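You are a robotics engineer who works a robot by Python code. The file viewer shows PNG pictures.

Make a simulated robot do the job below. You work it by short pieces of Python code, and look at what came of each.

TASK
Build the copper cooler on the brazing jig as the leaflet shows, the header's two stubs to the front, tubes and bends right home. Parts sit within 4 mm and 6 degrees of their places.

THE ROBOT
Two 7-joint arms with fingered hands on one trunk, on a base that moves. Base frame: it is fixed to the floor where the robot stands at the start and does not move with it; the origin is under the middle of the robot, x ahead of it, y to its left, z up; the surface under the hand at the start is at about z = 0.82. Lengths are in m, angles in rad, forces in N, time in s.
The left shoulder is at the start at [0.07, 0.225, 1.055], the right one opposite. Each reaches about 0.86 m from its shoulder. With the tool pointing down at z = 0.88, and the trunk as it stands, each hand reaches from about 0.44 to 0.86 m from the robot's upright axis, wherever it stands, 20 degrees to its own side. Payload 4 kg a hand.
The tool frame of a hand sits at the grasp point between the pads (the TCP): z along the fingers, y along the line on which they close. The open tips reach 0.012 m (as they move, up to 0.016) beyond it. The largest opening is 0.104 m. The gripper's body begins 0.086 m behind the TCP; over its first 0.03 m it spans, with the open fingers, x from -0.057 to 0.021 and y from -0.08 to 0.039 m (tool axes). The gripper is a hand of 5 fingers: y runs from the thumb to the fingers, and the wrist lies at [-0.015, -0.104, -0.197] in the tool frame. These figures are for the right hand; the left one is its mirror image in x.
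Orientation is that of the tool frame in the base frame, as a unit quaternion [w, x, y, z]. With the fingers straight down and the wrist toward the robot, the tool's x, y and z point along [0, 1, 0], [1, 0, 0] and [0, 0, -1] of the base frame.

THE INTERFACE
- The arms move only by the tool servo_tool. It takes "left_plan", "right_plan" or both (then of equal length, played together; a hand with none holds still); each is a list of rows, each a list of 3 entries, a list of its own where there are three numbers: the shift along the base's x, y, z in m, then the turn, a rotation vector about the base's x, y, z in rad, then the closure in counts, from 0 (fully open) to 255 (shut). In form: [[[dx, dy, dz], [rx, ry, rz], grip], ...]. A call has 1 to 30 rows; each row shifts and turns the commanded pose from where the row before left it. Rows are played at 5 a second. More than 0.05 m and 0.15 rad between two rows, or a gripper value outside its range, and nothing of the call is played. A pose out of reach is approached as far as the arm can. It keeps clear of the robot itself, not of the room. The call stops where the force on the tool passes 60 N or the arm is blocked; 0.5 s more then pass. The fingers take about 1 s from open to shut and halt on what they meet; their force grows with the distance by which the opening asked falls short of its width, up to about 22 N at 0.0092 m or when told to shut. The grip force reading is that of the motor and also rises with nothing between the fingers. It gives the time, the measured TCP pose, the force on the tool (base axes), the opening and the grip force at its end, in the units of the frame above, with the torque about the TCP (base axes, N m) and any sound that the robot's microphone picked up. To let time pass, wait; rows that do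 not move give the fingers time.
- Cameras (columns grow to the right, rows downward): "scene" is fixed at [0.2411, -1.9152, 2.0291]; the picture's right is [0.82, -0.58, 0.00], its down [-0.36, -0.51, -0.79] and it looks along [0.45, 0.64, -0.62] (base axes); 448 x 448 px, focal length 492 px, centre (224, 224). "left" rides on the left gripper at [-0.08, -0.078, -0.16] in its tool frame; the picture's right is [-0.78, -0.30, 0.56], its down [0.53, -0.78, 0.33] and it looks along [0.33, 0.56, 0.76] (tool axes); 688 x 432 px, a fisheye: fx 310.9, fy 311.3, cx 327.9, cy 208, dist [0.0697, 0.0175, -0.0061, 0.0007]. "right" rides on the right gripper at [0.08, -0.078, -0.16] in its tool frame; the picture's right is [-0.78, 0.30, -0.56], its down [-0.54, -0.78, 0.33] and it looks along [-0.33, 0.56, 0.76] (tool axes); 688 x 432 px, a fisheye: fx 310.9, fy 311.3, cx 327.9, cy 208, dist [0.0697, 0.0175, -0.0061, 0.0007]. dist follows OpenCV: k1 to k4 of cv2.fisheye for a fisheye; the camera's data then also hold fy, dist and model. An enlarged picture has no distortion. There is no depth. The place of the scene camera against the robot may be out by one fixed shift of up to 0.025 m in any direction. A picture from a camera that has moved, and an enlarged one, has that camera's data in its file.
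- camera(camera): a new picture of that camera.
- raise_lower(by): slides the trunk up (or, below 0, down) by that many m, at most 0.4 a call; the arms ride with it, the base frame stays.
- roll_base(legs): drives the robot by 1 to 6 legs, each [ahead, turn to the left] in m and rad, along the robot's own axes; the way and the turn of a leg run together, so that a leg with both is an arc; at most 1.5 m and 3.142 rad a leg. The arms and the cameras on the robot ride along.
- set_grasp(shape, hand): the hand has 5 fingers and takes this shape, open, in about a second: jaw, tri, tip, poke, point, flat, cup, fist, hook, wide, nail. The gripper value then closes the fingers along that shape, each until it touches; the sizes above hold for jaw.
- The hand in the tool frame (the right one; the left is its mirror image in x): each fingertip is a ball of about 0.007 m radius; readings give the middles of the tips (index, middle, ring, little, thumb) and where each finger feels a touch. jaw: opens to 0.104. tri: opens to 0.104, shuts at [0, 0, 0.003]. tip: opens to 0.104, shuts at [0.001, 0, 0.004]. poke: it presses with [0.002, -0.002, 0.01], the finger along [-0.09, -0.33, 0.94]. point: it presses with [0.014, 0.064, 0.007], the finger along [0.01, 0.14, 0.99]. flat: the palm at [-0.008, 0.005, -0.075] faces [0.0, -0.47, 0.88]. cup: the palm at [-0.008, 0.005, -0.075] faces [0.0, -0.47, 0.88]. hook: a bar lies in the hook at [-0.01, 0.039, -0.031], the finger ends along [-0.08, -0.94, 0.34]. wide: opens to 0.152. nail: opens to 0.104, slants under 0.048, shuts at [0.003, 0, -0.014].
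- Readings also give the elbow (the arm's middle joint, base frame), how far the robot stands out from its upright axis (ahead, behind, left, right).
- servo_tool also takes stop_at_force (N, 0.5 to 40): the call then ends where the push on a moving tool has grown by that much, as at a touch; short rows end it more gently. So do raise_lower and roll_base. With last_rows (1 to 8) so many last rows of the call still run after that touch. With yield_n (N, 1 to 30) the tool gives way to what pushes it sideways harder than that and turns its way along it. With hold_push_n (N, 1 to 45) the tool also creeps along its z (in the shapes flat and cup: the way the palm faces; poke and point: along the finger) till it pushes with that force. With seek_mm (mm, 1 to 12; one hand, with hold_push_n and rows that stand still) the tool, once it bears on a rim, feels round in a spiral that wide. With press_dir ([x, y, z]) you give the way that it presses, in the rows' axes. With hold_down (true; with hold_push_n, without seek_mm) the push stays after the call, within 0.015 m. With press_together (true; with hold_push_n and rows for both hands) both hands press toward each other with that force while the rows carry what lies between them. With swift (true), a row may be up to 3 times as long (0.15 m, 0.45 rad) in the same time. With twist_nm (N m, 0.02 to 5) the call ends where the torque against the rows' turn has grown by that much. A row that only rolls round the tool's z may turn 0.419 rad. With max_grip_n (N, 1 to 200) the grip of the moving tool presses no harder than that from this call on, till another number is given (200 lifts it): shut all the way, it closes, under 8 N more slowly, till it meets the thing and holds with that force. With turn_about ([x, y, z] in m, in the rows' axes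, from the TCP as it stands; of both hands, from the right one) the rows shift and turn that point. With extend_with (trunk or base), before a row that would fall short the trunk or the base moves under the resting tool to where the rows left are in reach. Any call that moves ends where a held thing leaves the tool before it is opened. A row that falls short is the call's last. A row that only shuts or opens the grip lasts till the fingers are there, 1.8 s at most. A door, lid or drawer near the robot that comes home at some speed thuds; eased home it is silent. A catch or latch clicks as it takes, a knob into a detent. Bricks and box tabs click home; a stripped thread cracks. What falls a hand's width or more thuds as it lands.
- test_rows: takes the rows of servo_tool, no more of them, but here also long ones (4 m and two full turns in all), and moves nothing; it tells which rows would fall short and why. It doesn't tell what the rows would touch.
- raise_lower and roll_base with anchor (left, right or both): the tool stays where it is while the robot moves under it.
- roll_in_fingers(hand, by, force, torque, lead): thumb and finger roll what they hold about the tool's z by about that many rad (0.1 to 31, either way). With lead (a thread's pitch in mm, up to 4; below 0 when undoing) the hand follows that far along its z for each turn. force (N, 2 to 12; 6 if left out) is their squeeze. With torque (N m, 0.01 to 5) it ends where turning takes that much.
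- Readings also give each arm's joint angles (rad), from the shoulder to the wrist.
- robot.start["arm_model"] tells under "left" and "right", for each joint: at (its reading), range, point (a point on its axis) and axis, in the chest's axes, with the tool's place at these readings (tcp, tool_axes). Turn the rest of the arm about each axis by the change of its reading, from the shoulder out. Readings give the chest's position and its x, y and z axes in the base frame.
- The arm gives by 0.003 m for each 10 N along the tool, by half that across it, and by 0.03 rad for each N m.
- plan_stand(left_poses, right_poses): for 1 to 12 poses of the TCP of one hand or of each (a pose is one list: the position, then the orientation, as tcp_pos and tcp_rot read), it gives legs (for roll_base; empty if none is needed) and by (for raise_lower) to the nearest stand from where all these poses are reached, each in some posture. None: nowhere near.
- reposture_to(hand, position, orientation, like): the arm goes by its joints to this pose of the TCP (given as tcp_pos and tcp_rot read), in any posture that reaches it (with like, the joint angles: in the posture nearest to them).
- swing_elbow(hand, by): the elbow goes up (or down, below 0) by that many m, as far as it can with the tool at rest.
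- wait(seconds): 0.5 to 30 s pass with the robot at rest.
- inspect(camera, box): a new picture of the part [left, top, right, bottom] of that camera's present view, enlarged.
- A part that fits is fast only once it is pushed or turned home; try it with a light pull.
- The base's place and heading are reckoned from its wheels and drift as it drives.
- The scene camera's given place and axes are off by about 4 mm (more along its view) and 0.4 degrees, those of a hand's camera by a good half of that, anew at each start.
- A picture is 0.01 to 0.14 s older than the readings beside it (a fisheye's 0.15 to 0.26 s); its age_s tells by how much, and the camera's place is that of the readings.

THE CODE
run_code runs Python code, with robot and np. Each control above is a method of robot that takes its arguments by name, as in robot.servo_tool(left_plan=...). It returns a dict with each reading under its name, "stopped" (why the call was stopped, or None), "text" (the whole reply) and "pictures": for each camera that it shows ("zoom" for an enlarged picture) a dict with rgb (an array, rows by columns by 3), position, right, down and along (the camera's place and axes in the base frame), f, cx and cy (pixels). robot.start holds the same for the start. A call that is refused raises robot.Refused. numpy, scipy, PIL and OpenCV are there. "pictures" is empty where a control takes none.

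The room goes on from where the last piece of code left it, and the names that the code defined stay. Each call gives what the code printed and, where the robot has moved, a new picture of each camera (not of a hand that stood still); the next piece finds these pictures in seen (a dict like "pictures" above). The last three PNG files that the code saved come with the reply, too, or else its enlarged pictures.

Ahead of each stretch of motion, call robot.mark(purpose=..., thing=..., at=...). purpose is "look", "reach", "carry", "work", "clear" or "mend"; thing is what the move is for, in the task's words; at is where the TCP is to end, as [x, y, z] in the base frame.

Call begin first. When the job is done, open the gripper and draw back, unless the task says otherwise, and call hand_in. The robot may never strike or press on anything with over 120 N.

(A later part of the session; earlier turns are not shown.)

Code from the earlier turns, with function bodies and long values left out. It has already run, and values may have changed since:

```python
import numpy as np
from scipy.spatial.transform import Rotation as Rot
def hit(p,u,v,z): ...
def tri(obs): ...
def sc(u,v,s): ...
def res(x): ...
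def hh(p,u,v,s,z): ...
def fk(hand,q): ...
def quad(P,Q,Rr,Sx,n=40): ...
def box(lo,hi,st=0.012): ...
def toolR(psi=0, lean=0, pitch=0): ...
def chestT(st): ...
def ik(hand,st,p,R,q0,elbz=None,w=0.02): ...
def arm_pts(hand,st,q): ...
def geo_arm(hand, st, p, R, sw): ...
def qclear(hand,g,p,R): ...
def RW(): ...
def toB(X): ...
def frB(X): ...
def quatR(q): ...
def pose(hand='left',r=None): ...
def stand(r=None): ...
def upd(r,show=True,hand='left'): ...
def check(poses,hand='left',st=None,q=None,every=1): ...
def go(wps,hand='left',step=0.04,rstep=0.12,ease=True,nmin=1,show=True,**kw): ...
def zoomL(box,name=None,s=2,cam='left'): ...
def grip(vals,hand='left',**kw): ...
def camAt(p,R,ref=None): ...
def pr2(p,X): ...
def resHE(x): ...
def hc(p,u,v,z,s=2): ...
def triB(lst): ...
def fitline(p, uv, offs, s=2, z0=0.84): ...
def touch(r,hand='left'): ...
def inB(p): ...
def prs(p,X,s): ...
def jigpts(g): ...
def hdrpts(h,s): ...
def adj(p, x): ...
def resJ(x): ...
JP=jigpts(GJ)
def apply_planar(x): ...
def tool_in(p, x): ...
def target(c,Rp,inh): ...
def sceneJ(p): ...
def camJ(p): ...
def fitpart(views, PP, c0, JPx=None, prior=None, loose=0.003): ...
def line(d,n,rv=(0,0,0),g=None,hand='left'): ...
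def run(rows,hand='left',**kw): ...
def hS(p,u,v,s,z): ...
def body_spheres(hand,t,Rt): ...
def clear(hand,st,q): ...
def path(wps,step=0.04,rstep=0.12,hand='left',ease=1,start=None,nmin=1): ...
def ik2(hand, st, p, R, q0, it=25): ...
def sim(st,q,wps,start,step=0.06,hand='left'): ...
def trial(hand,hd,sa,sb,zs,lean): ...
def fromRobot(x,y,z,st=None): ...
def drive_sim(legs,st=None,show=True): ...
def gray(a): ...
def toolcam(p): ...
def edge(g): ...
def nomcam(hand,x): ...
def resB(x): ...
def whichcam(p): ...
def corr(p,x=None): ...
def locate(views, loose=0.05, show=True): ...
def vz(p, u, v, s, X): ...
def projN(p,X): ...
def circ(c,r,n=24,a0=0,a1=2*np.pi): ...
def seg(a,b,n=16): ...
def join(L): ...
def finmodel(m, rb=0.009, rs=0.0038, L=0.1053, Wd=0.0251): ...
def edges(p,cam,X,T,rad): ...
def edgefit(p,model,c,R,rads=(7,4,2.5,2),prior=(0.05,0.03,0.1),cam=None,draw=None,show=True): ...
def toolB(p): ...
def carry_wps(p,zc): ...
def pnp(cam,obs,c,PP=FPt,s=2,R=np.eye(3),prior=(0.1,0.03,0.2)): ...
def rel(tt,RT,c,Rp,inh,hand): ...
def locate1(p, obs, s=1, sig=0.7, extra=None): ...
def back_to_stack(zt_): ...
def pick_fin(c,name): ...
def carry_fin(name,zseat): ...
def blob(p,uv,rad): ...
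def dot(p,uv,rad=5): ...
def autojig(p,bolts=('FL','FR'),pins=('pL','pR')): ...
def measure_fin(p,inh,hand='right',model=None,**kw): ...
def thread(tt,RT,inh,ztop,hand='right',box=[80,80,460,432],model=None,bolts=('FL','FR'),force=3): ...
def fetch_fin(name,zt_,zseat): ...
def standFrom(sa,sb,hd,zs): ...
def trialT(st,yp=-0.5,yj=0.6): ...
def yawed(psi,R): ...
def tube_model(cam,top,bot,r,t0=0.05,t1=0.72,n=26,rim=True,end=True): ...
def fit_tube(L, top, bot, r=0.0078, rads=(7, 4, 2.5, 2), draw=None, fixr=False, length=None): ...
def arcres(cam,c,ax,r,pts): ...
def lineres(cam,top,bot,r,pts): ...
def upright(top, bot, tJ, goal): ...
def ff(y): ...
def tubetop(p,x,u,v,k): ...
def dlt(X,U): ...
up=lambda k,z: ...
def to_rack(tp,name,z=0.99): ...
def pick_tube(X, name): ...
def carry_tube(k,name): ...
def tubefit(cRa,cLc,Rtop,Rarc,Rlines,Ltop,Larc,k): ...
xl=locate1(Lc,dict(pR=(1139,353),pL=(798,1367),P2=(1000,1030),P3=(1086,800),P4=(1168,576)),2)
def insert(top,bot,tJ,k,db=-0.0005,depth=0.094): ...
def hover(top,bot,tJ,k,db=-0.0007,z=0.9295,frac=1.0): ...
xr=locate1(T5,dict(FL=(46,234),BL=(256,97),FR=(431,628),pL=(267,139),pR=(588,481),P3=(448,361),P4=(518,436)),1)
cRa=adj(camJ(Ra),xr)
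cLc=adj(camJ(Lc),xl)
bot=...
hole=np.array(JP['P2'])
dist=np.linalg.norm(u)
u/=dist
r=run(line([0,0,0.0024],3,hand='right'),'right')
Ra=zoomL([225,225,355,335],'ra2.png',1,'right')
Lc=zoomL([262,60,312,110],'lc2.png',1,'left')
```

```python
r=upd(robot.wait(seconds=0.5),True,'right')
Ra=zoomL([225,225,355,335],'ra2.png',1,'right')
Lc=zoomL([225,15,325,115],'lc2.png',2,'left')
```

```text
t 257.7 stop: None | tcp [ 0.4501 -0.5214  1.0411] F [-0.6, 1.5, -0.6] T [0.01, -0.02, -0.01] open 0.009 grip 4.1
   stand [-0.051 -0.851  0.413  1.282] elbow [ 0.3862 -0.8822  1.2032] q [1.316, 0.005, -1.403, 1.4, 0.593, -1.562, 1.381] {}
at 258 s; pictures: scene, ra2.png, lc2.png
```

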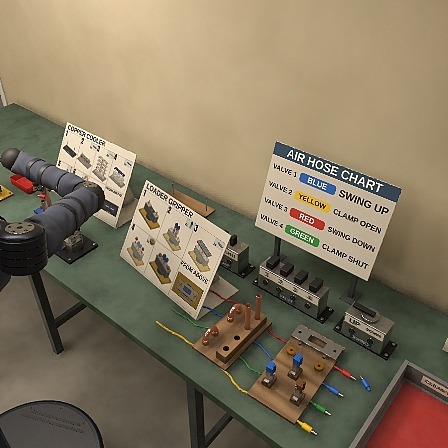

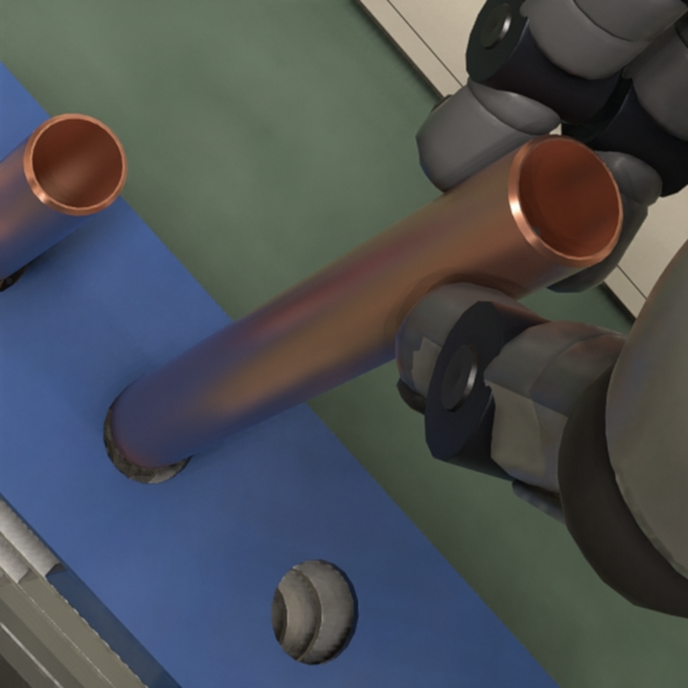

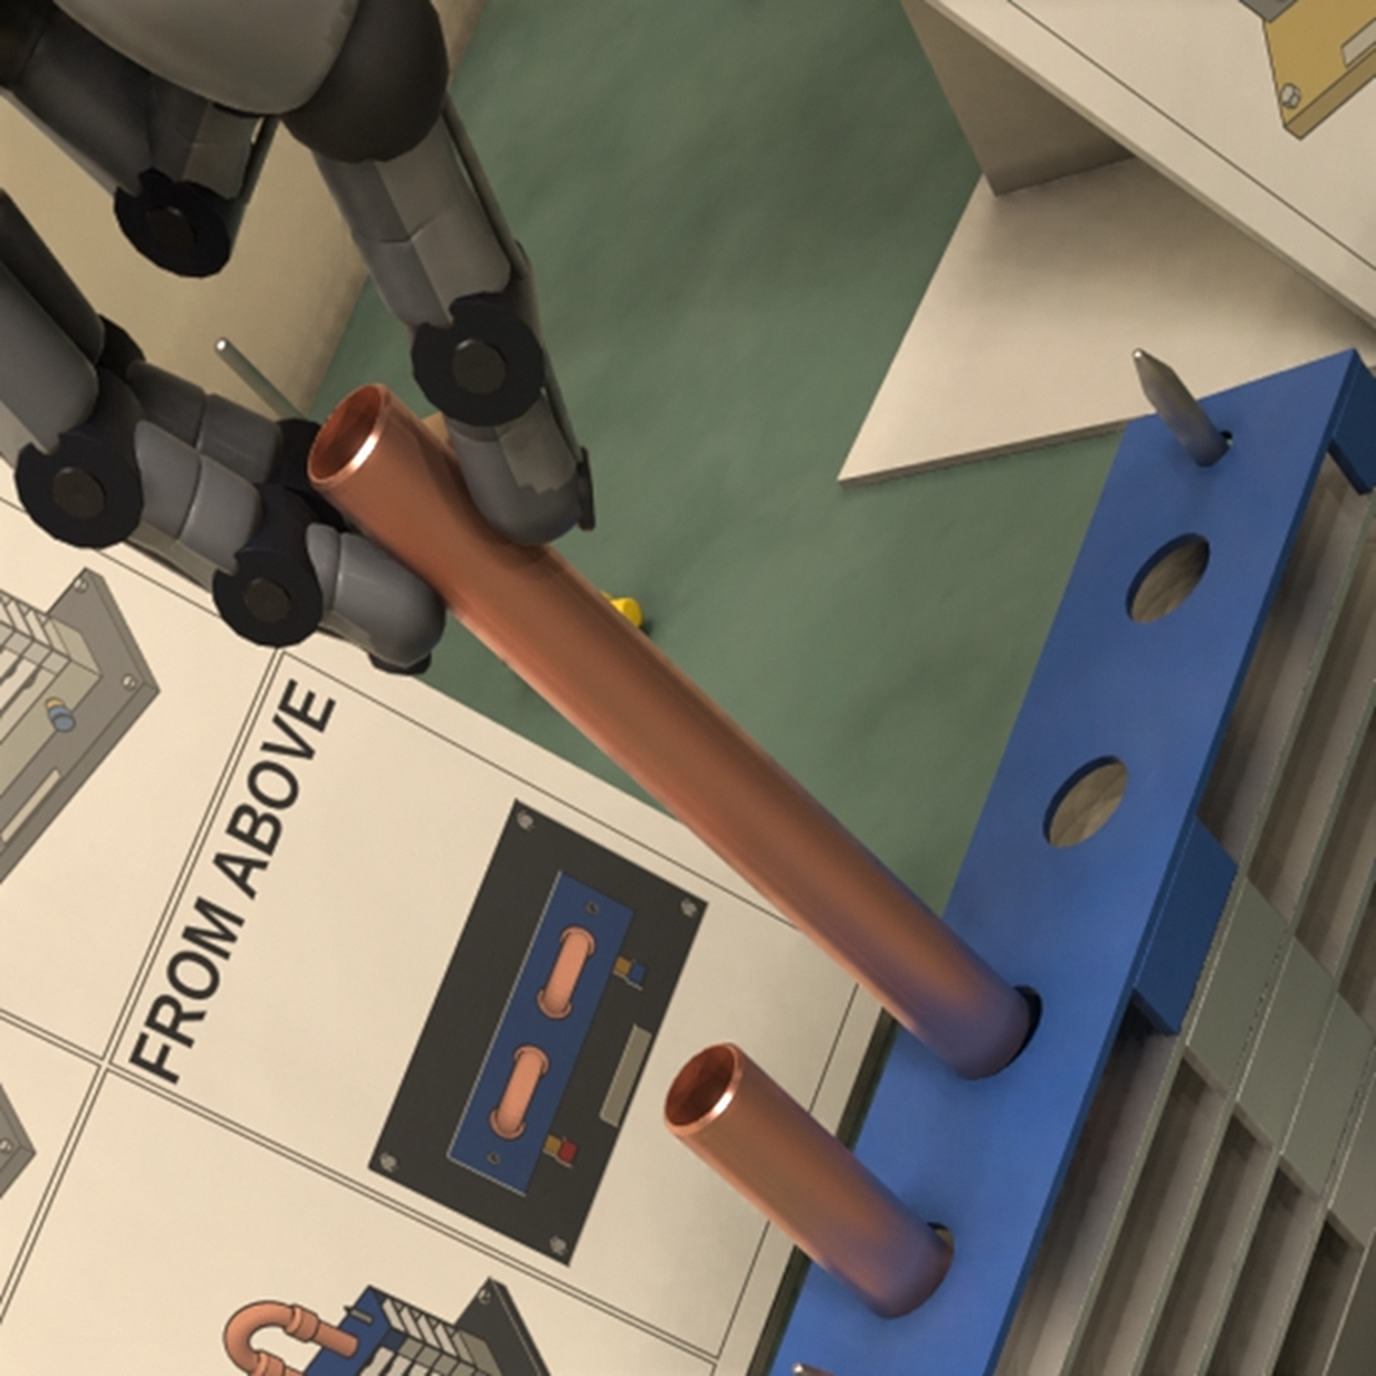

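```python
r=run(line(-0.001*u+[0,0,-0.0005],1,hand='right')+line(-0.0015*u+[0,0,-0.004],2,hand='right')+line(-0.003*u+[0,0,-0.006],2,hand='right'),'right',stop_at_force=4); print(touch(r,'right'),r['right_fingertips'])
Ra=zoomL([225,225,355,335],'ra2.png',1,'right')
Lc=zoomL([225,15,325,115],'lc2.png',2,'left')
```

```text
t 259.2 stop: None | tcp [ 0.4487 -0.5244  1.0305] F [0.4, 0.0, -1.1] T [-0.02, 0.05, -0.01] open 0.0091 grip 7.2
   stand [-0.051 -0.851  0.413  1.282] elbow [ 0.3894 -0.8875  1.196 ] q [1.295, 0.017, -1.414, 1.419, 0.576, -1.559, 1.395] {}
    ["right joints allow a turn about the tool's z of: [0.873, -2.269]"]
['right_touch: [[0.0062, 0.0086, 0.0045], [-0.004, 0.0066, 0.004], -, -, [0.0008, -0.0057, 0.0034]]'] [[0.0089, 0.0128, 0.0037], [-0.0088, 0.0103, 0.0041], [-0.0257, -0.005, -0.0628], [-0.0368, -0.0064, -0.0678], [0.0005, -0.0115, 0.0024]]
at 259 s; pictures: scene, right, ra2.png, lc2.png
```

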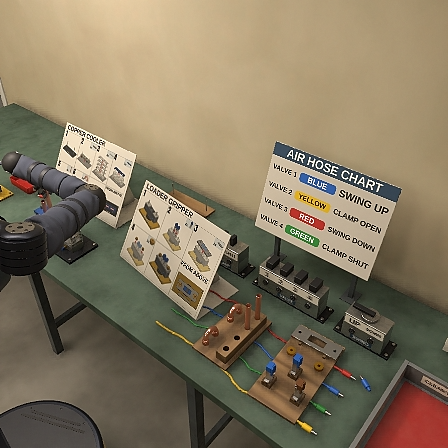

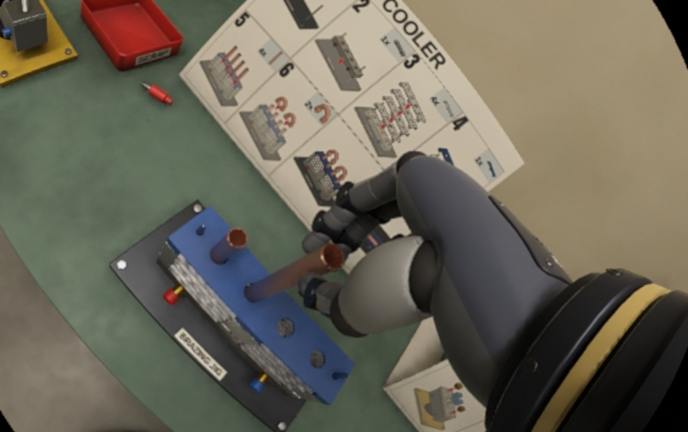

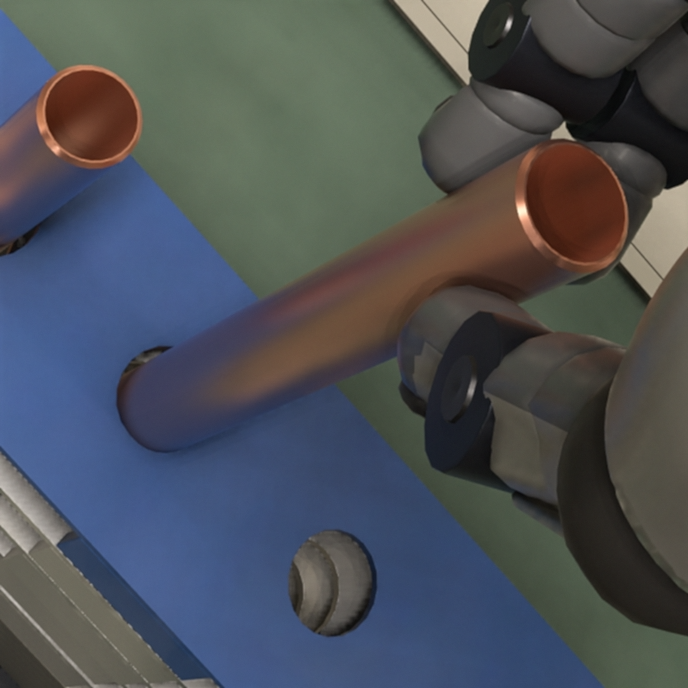

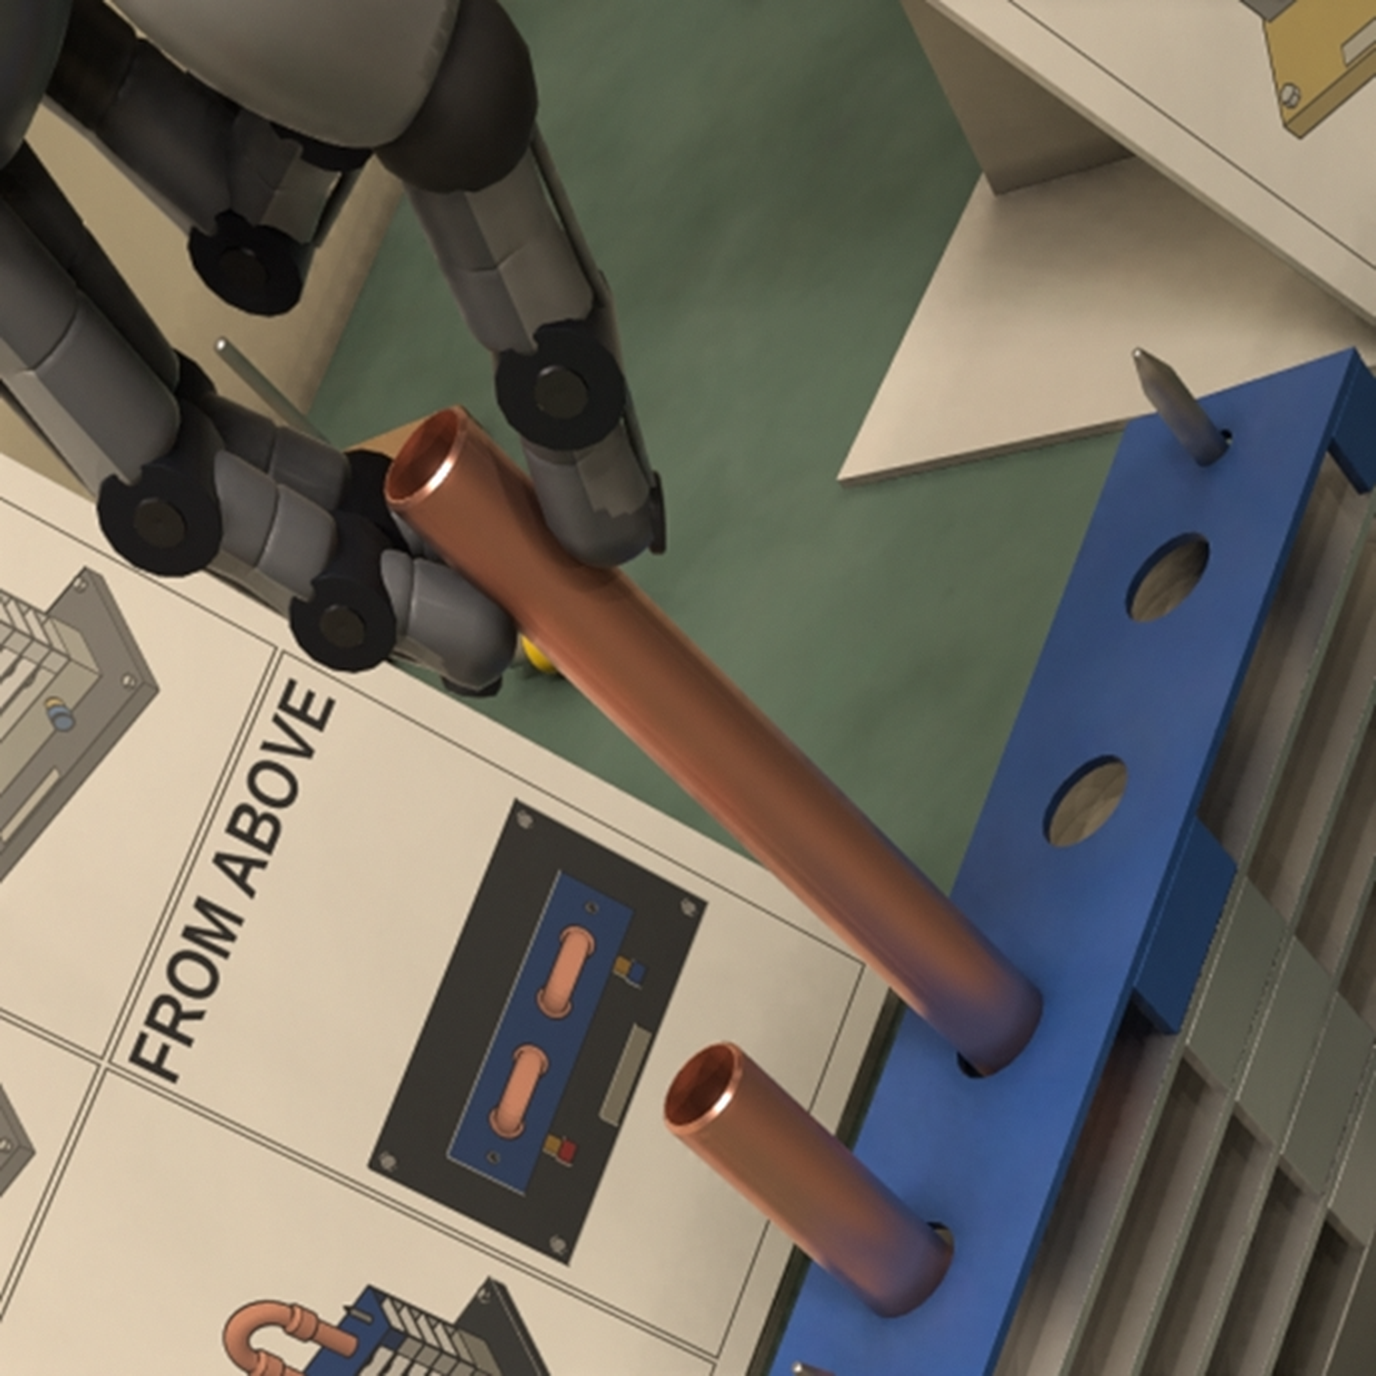

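```python
JP['T1']=[0.4507,-0.4789,0.9733]
xr=locate1(Ra,dict(P3=(332,583),T1=(89,117)),1); cRa=adj(camJ(Ra),xr); cLc=adj(camJ(Lc),xl)
top,e=tri([(cRa,572,207),(cLc,*sc(427,460,2))]); print(top,e)
hole=np.array([0.45,JP['Hh2'][1]-0.0007,0.9267]); atp=np.array(JP['P2'])-0.0013*u
pt,Rt_=upright(top,atp,tool_in(Ra,xr)[0],hole); p,R=pose('right'); rv=Rot.from_matrix(Rt_@R.T).as_rotvec(); print(pt-p,rv)
r=run(line(pt-p,1,rv,hand='right')+line([0,0,-0.080],16,hand='right'),'right',stop_at_force=5); print(touch(r,'right'),r['right_fingertips'])
Ra=zoomL([225,225,355,335],'ra2.png',1,'right')
Lc=zoomL([225,15,325,115],'lc2.png',2,'left')
```

```text
cam corr [ 0.      0.0001  0.0004 -0.0003 -0.0002  0.0002] [ 0.2  0.1 -0.1 -0.1]
[ 0.4506 -0.5226  1.0465] [np.float64(0.00020205870353007705), np.float64(0.0002020587035300612)]
[-0.0004 -0.0007 -0.    ] [ 0.0209 -0.0097  0.    ]
t 262.2 stop: stopped in row 13 (right hand): the force on the tool changed by as much as was asked; the commanded pose now lies on the row's line, as far along as the tool got | tcp [ 0.4467 -0.525   0.9815] F [0.5, -0.2, -0.3] T [0.02, 0.0, -0.02] open 0.0082 grip 6.2
   stand [-0.051 -0.851  0.413  1.283] elbow [ 0.3819 -0.8934  1.1704] q [1.218, 0.03, -1.475, 1.401, 0.496, -1.468, 1.452] {}
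    ["right joints allow a turn about the tool's z of: [0.873, -2.269]", "stopped in row 13 (right hand): the force on the tool changed by as much as was asked; the commanded pose now lies on the row's line, as far along as the tool got"]
['right_touch: [[0.0069, 0.0096, 0.0047], [-0.0038, 0.0071, 0.004], -, -, [0.0017, -0.005, 0.0028]]'] [[0.0086, 0.0143, 0.0035], [-0.0085, 0.0095, 0.0042], [-0.0248, -0.0038, -0.0655], [-0.0371, -0.0058, -0.0702], [0.0015, -0.0091, 0.0037]]
at 262 s; pictures: scene, right, ra2.png, lc2.png
```

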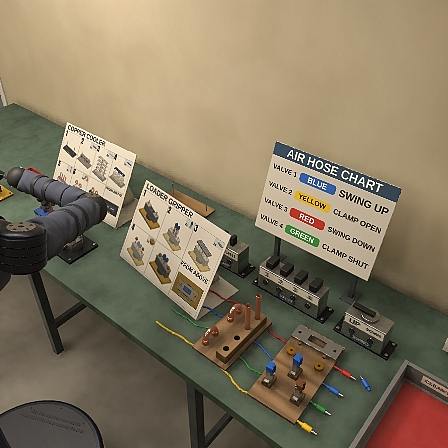

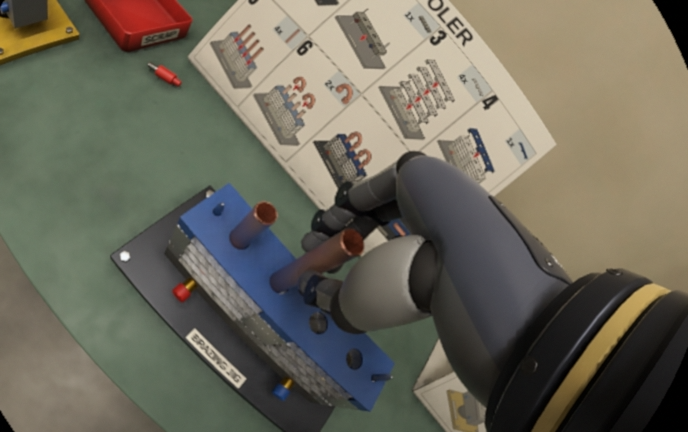

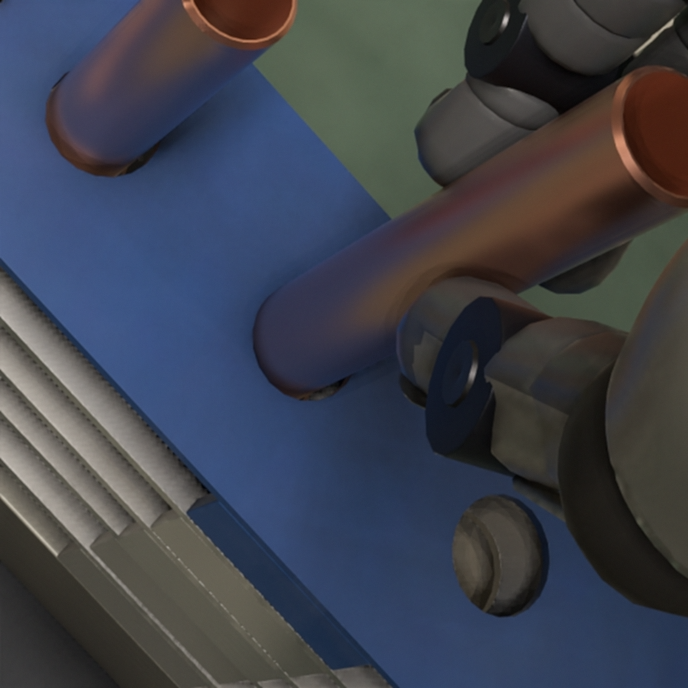

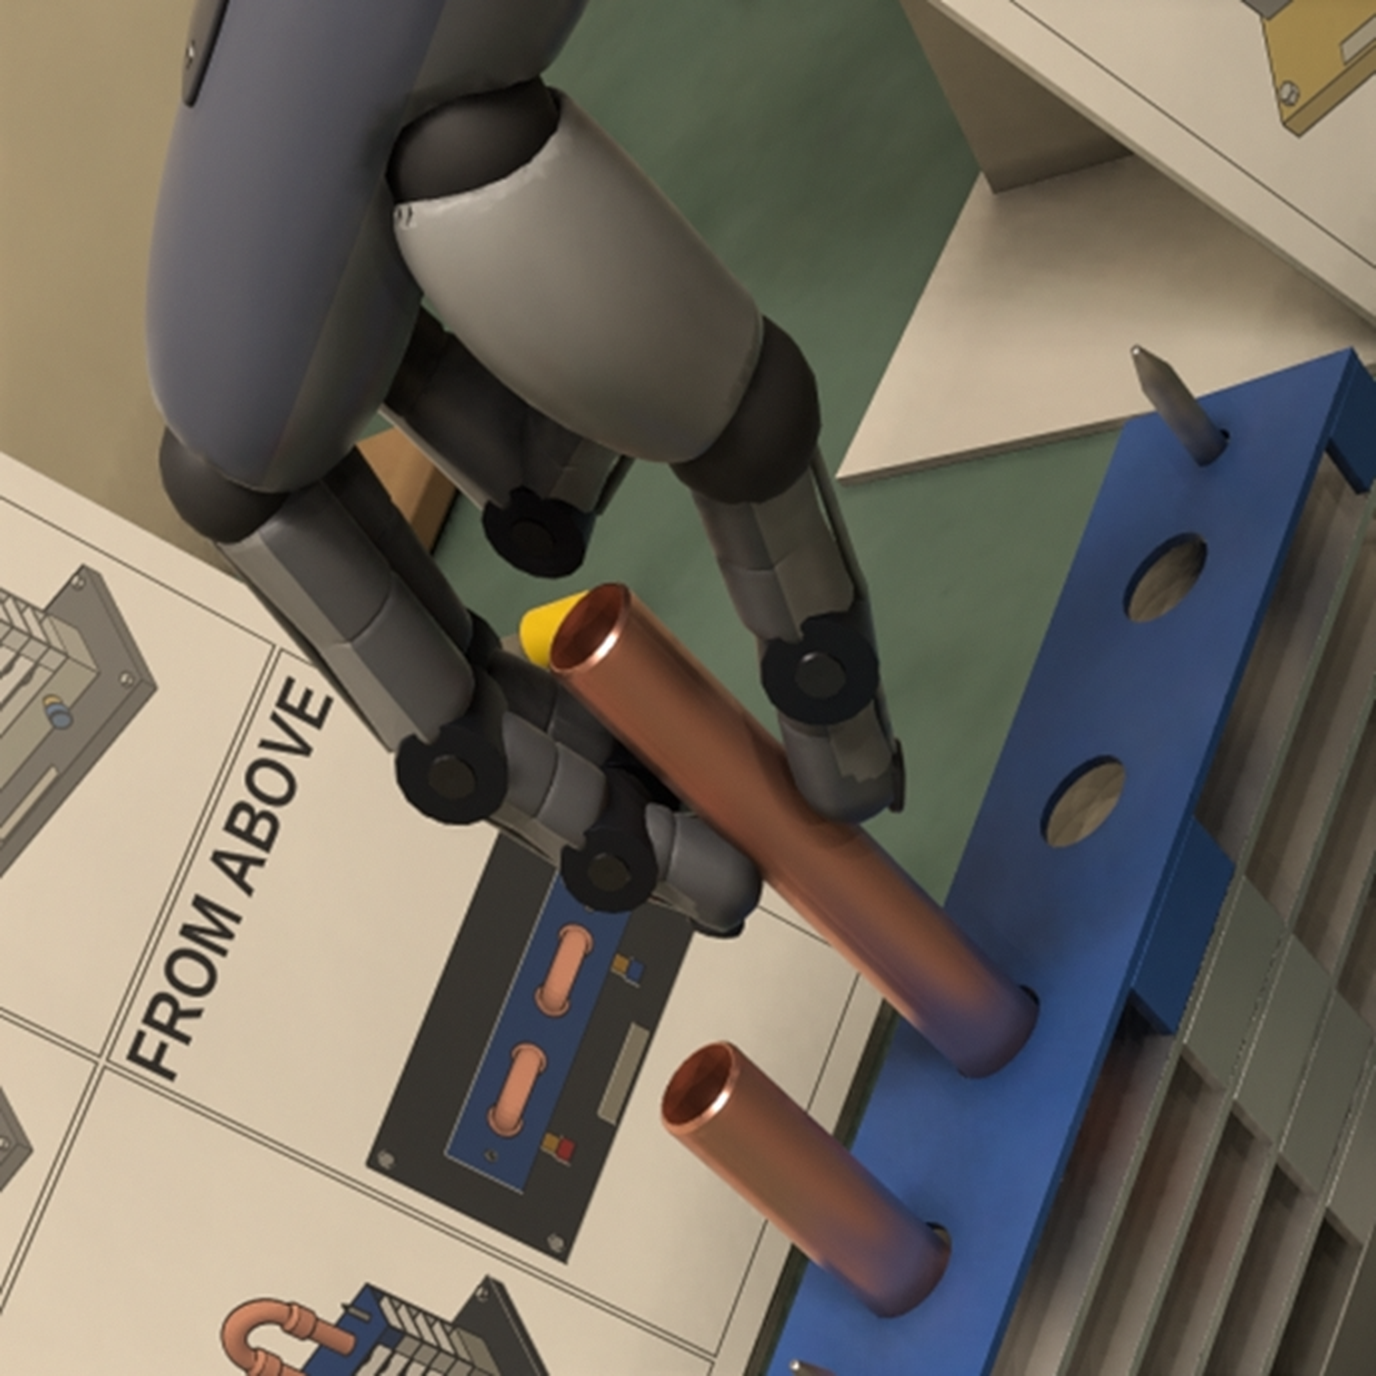

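```python
T5=zoomL([200,170,400,370],'t5.png',2,'right')
xl=locate1(Lc,dict(pR=(1136,351),pL=(795,1366),P3=(1083,801),P4=(1165,577),T1=(701,1086)),2); cLc=adj(camJ(Lc),xl)
print(tubetop(Lc,xl,*sc(591,628,2),1))
```

```text
cam corr [-0.0012  0.0025 -0.0008  0.0013  0.0015  0.0003] [ 0.3  0.7  0.3  0.2 -0.1 -0.5 -0.1 -0.4 -0.2  0.1]
(np.float64(1.0158), np.float64(5.2))
at 262 s; pictures: t5.png
```

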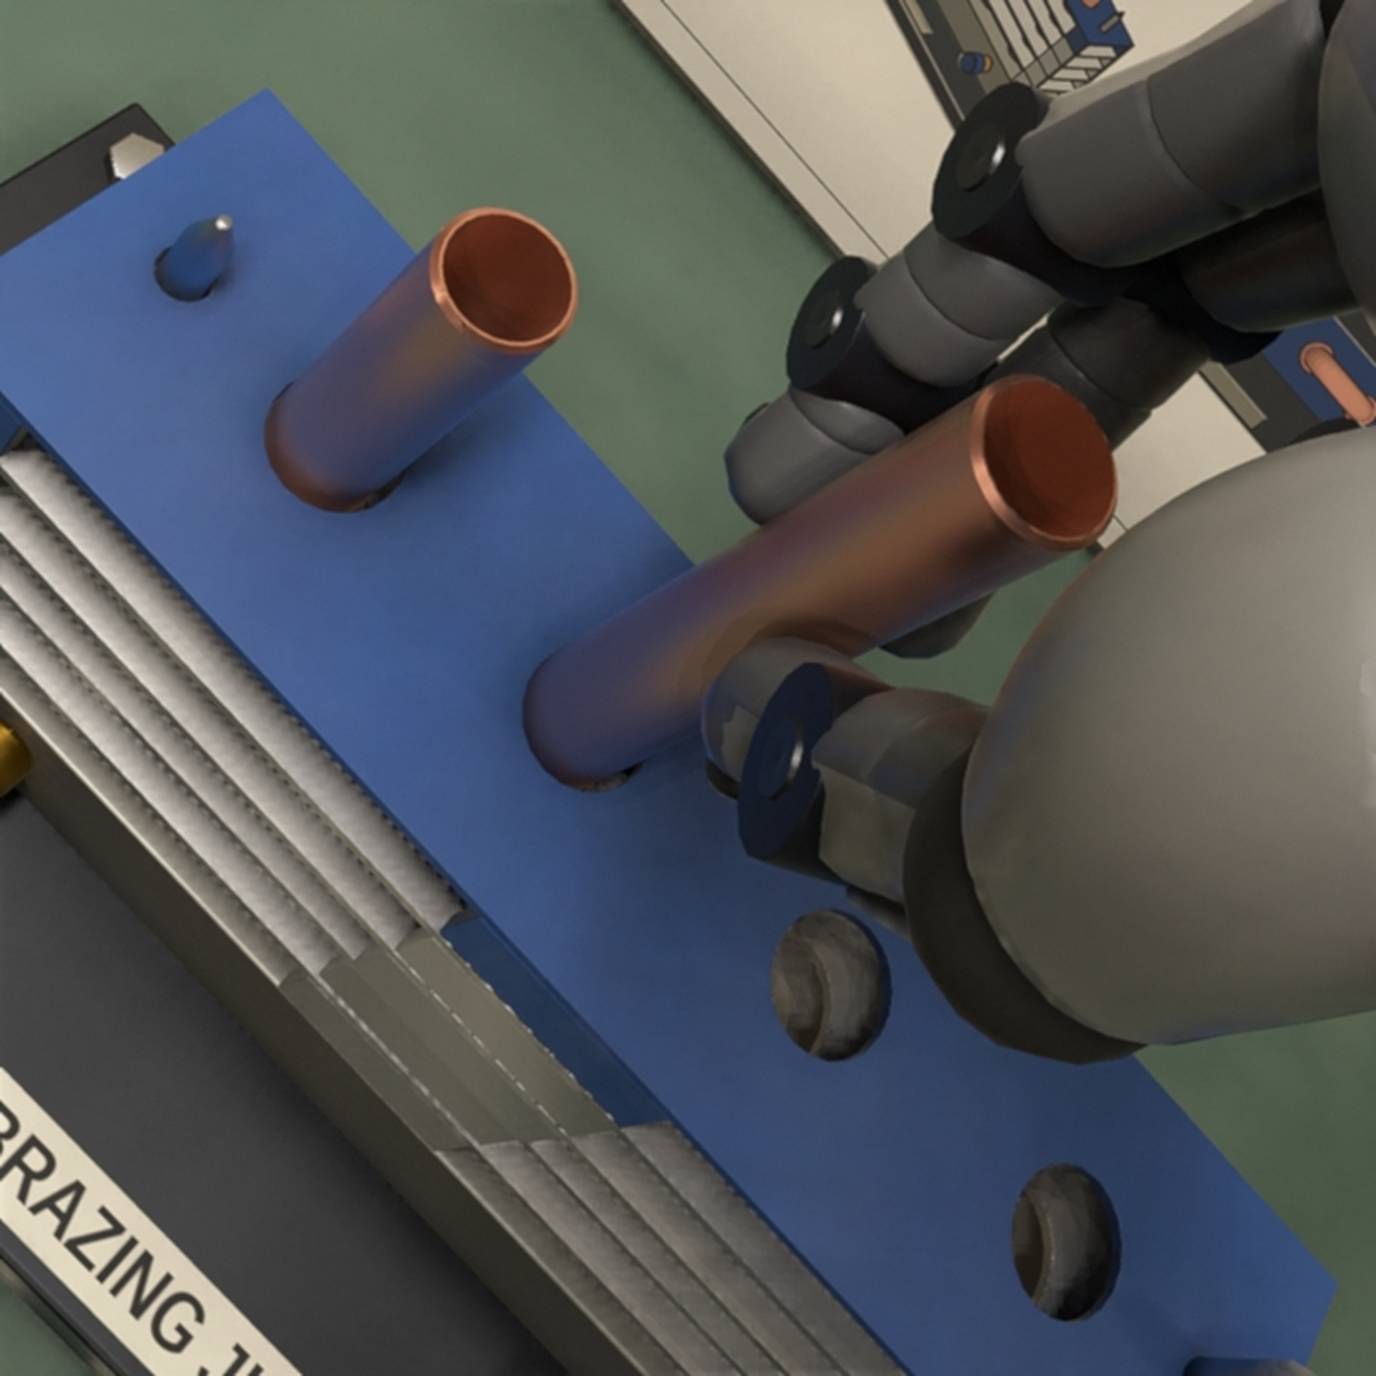

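```python
xr=locate1(T5,dict(pL=(223,222),T1=(504,281),P3=(831,985),P4=(1066,1241)),2); cR=adj(camJ(T5),xr)
top,e=tri([(cR,*sc(1043,462,2)),(cLc,*sc(591,628,2))]); print(top,e,tool_in(T5,xr)[0])
print('at plate',hit(cR,*sc(583,718,2),0.9267),hit(cR,*sc(337,446,2),0.9267))
print(np.round(prs(cR,JP['P2'],2)),np.round(prs(cR,JP['P1'],2)))
```

```text
cam corr [0.0012 0.0005 0.0003 0.0008 0.0001 0.0047] [-1.  -0.   0.8  0.2  0.4 -0.2 -0.3 -0.1]
[ 0.449  -0.5211  1.0172] [np.float64(0.0003231042687812481), np.float64(0.0003231042687814452)] [ 0.4478 -0.5243  0.9818]
at plate [ 0.4493 -0.5232  0.9267] [ 0.4494 -0.4797  0.9267]
[591. 719.] [341. 444.]
at 262 s; pictures: none, as the robot has not moved
```

```python
r=run(line([0.0008,-0.0022,0.001],2,[0.02,0.005,0],hand='right')+line([0,0,-0.040],10,hand='right'),'right',stop_at_force=3.2); print(touch(r,'right'),r['right_fingertips'])
T5=zoomL([200,170,400,370],'t5.png',1,'right')
Lc=zoomL([225,15,325,115],'lc2.png',2,'left')
```

```text
t 265.1 stop: None | tcp [ 0.4503 -0.5286  0.9434] F [-0.7, 0.8, -0.9] T [0.01, -0.01, 0.01] open 0.0087 grip 2.9
   stand [-0.051 -0.851  0.415  1.283] elbow [ 0.3744 -0.8977  1.1487] q [1.15, 0.042, -1.497, 1.372, 0.433, -1.395, 1.477] {}
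    ["right joints allow a turn about the tool's z of: [0.873, -2.269]"]
['right_touch: [[0.0066, 0.0088, 0.0041], [-0.0026, 0.0078, 0.0033], -, -, [0.0022, -0.0047, 0.0031]]'] [[0.0086, 0.0143, 0.0035], [-0.0088, 0.0103, 0.005], [-0.0249, -0.0064, -0.0624], [-0.0367, -0.0067, -0.0686], [0.0007, -0.0124, 0.0034]]
at 265 s; pictures: scene, right, t5.png, lc2.png
```

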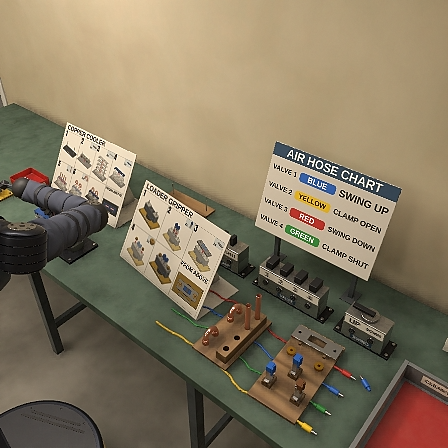

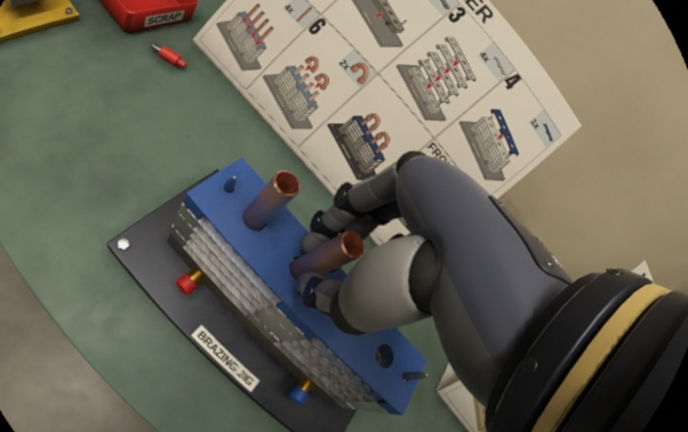

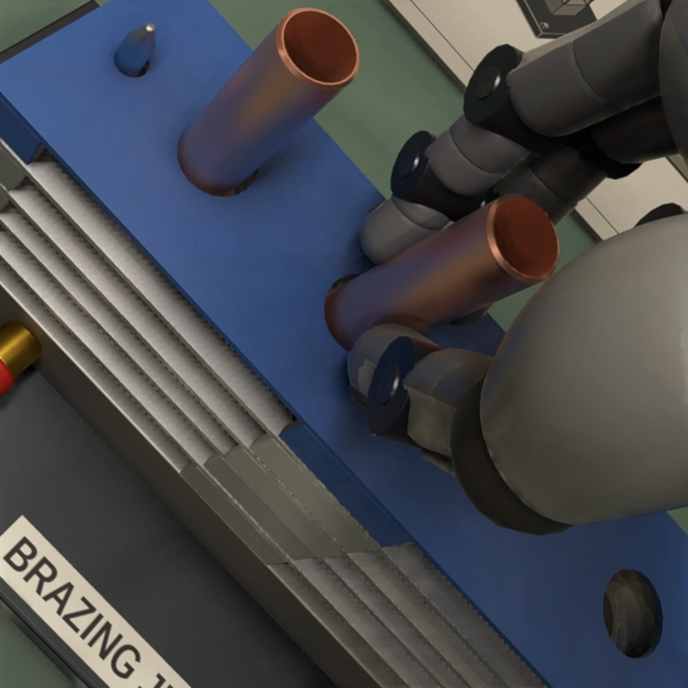

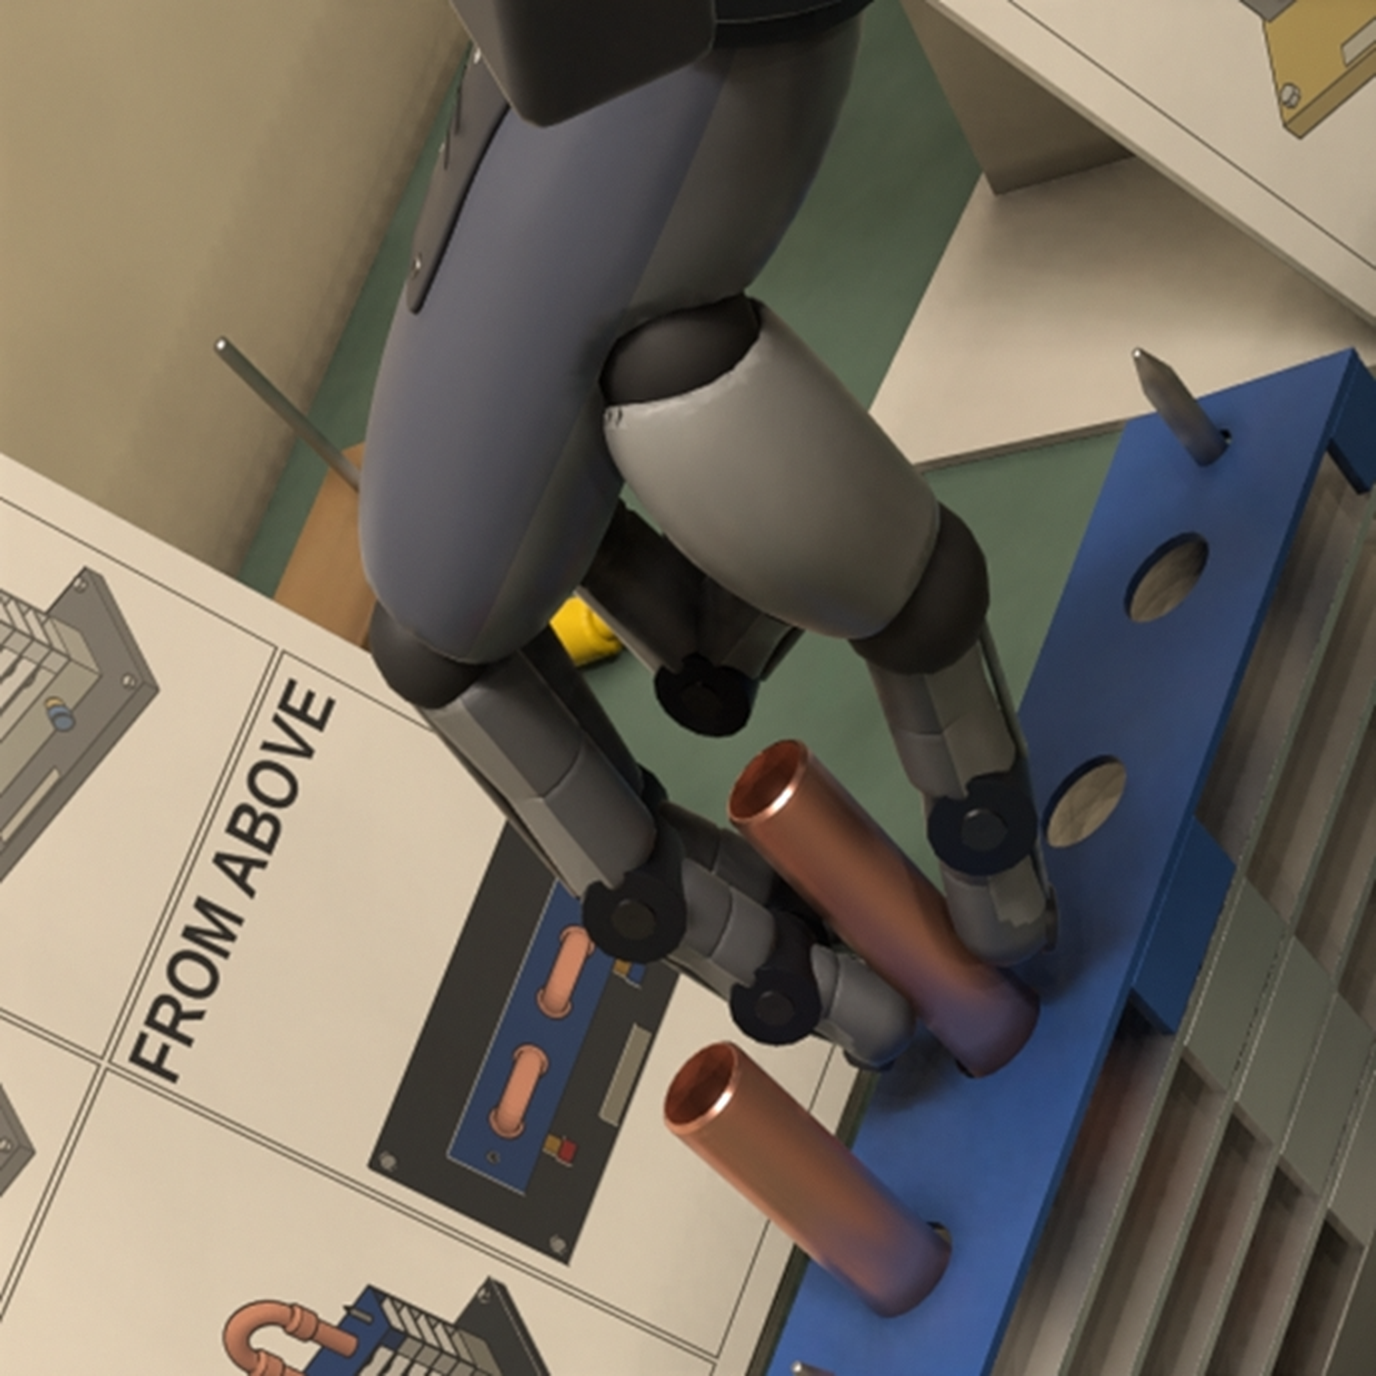

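```python
r=run(line([0,0.0005,-0.003],2,hand='right'),'right',stop_at_force=3.2)
robot.mark(purpose='clear',thing='second tube',at=list(frB(pose('right')[0]+[0,0,0.05])))
r=run(line([0,0,0],1,g=190,hand='right')+line([0,0,0.012],2,g=160,hand='right'),'right')
Lc=zoomL([225,15,325,115],'lc2.png',2,'left')
```

```text
t 265.7 stop: None | tcp [ 0.4487 -0.5297  0.9398] F [0.0, 0.0, -0.9] T [0.01, -0.03, 0.02] open 0.0087 grip 3.3
   stand [-0.051 -0.851  0.413  1.283] elbow [ 0.3758 -0.9029  1.1491] q [1.147, 0.04, -1.499, 1.363, 0.429, -1.389, 1.477] {}
    ["right joints allow a turn about the tool's z of: [0.873, -2.269]"]
t 267.5 stop: None | tcp [ 0.4495 -0.5296  0.9537] F [-0.5, -0.2, -0.2] T [0.0, -0.01, -0.01] open 0.0375 grip 0.0
   stand [-0.051 -0.851  0.413  1.283] elbow [ 0.3779 -0.8997  1.151 ] q [1.161, 0.045, -1.484, 1.391, 0.442, -1.415, 1.468] {}
    ["right joints allow a turn about the tool's z of: [0.873, -2.269]"]
at 268 s; pictures: scene, right, lc2.png
```

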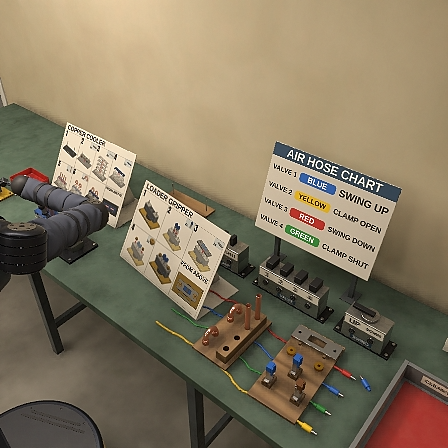

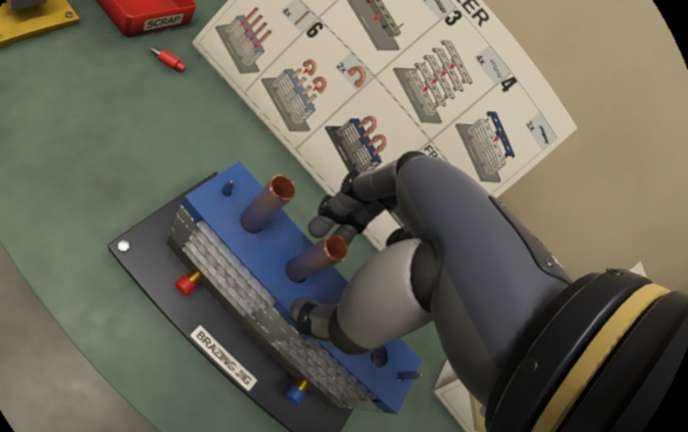

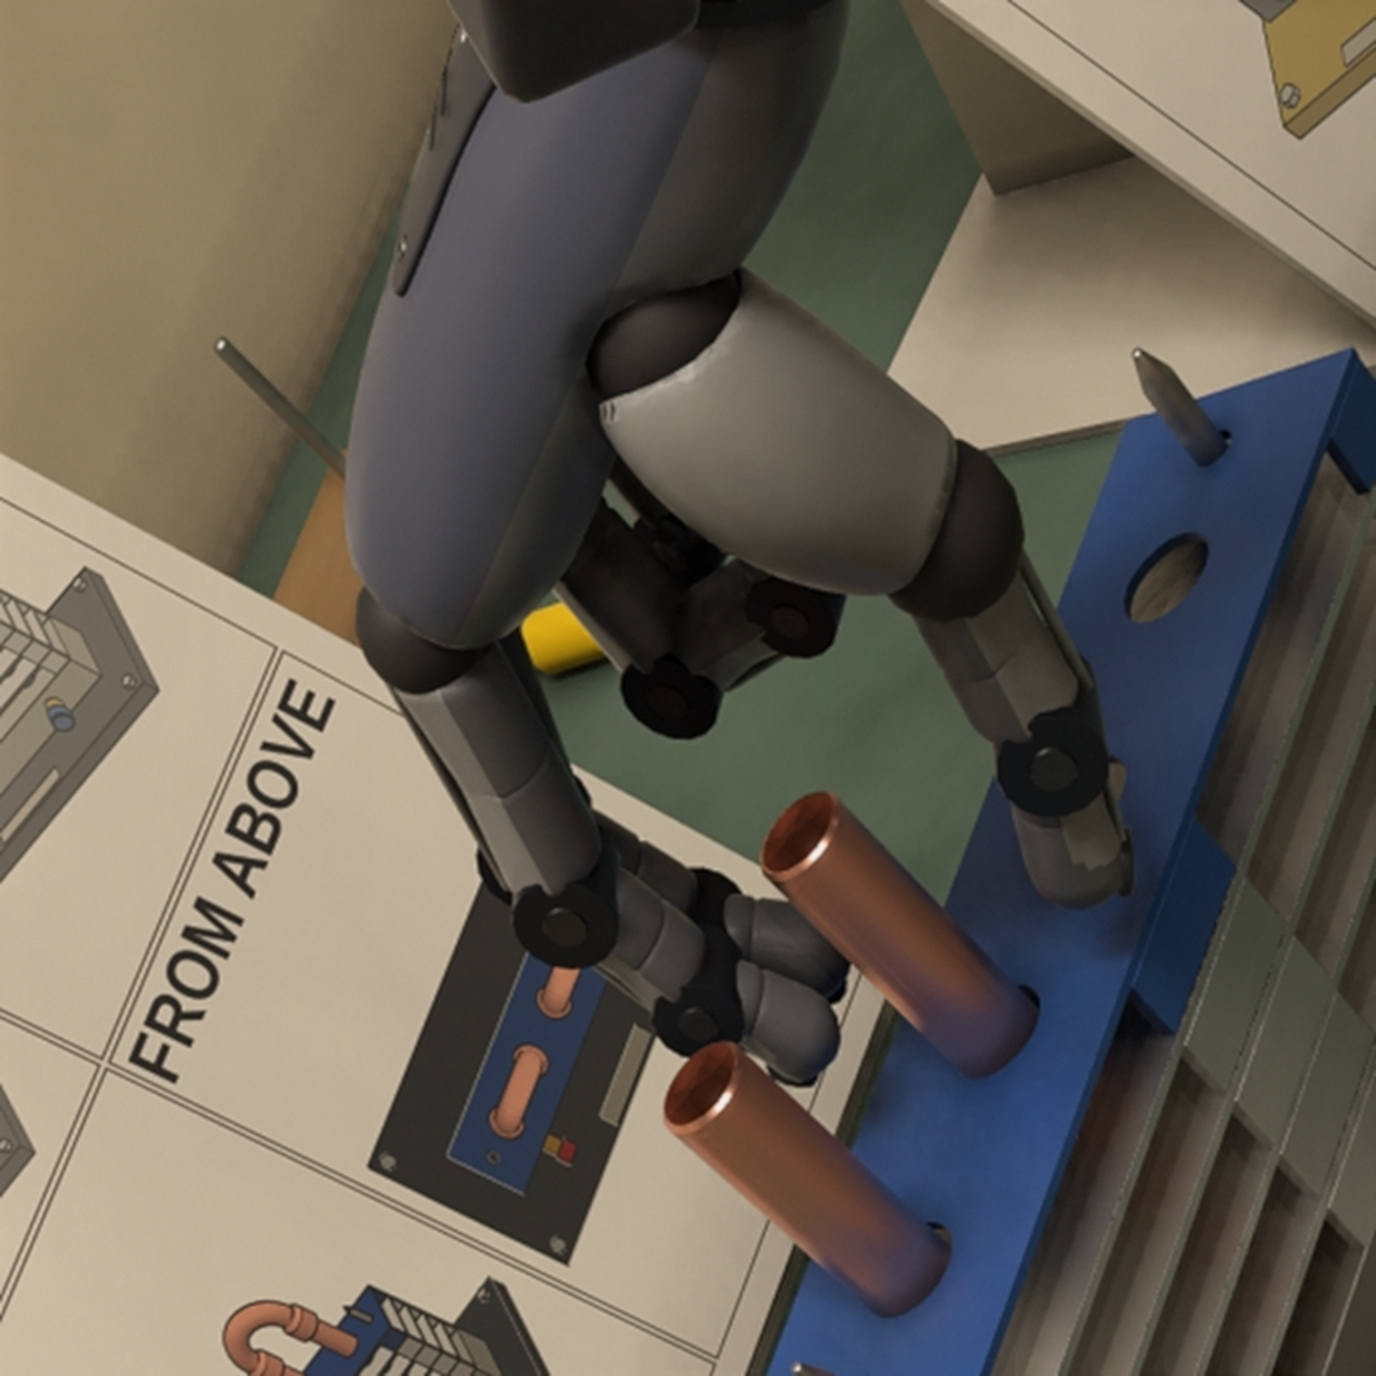

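```python
xl=locate1(Lc,dict(pR=(1138,353),pL=(798,1367),P4=(1167,578),T1=(703,1087)),2)
print(tubetop(Lc,xl,*sc(801,837,2),1))
TK=[np.array(x) for x in[(0.4826,-1.3592),(0.5326,-1.3598),(0.5826,-1.3603)]]
r=to_rack(TK[1],'third tube')
T6=zoomL([200,150,440,390],'t6.png',2,'right')
```

```text
  cam corr [-0.0009  0.0025 -0.0007  0.0012  0.0013  0.0006] [ 0.2  0.5  0.2  0.1 -0.2 -0.4 -0.1 -0. ]
(np.float64(0.9729), np.float64(3.8))
22 every row is in reach
right fingertips at the last pose, as 
t 272.4 stop: None | tcp [ 0.5298 -1.3584  0.986 ] F [-0.1, 0.3, 0.1] T [0.0, -0.03, 0.0] open 0.0378 grip 0.0
   stand [-0.051 -0.851  0.413  1.282] elbow [ 0.1605 -1.3472  1.3417] q [0.918, 1.92, -1.478, 1.689, 1.082, -0.572, 1.077] {}
    ["right joints allow a turn about the tool's z of: [2.793, -0.175]"]
   err [-1.8761  0.9731 -4.    ] mm [ 0.0053 -0.002   0.002 ]
at 272 s; pictures: scene, right, t6.png
```

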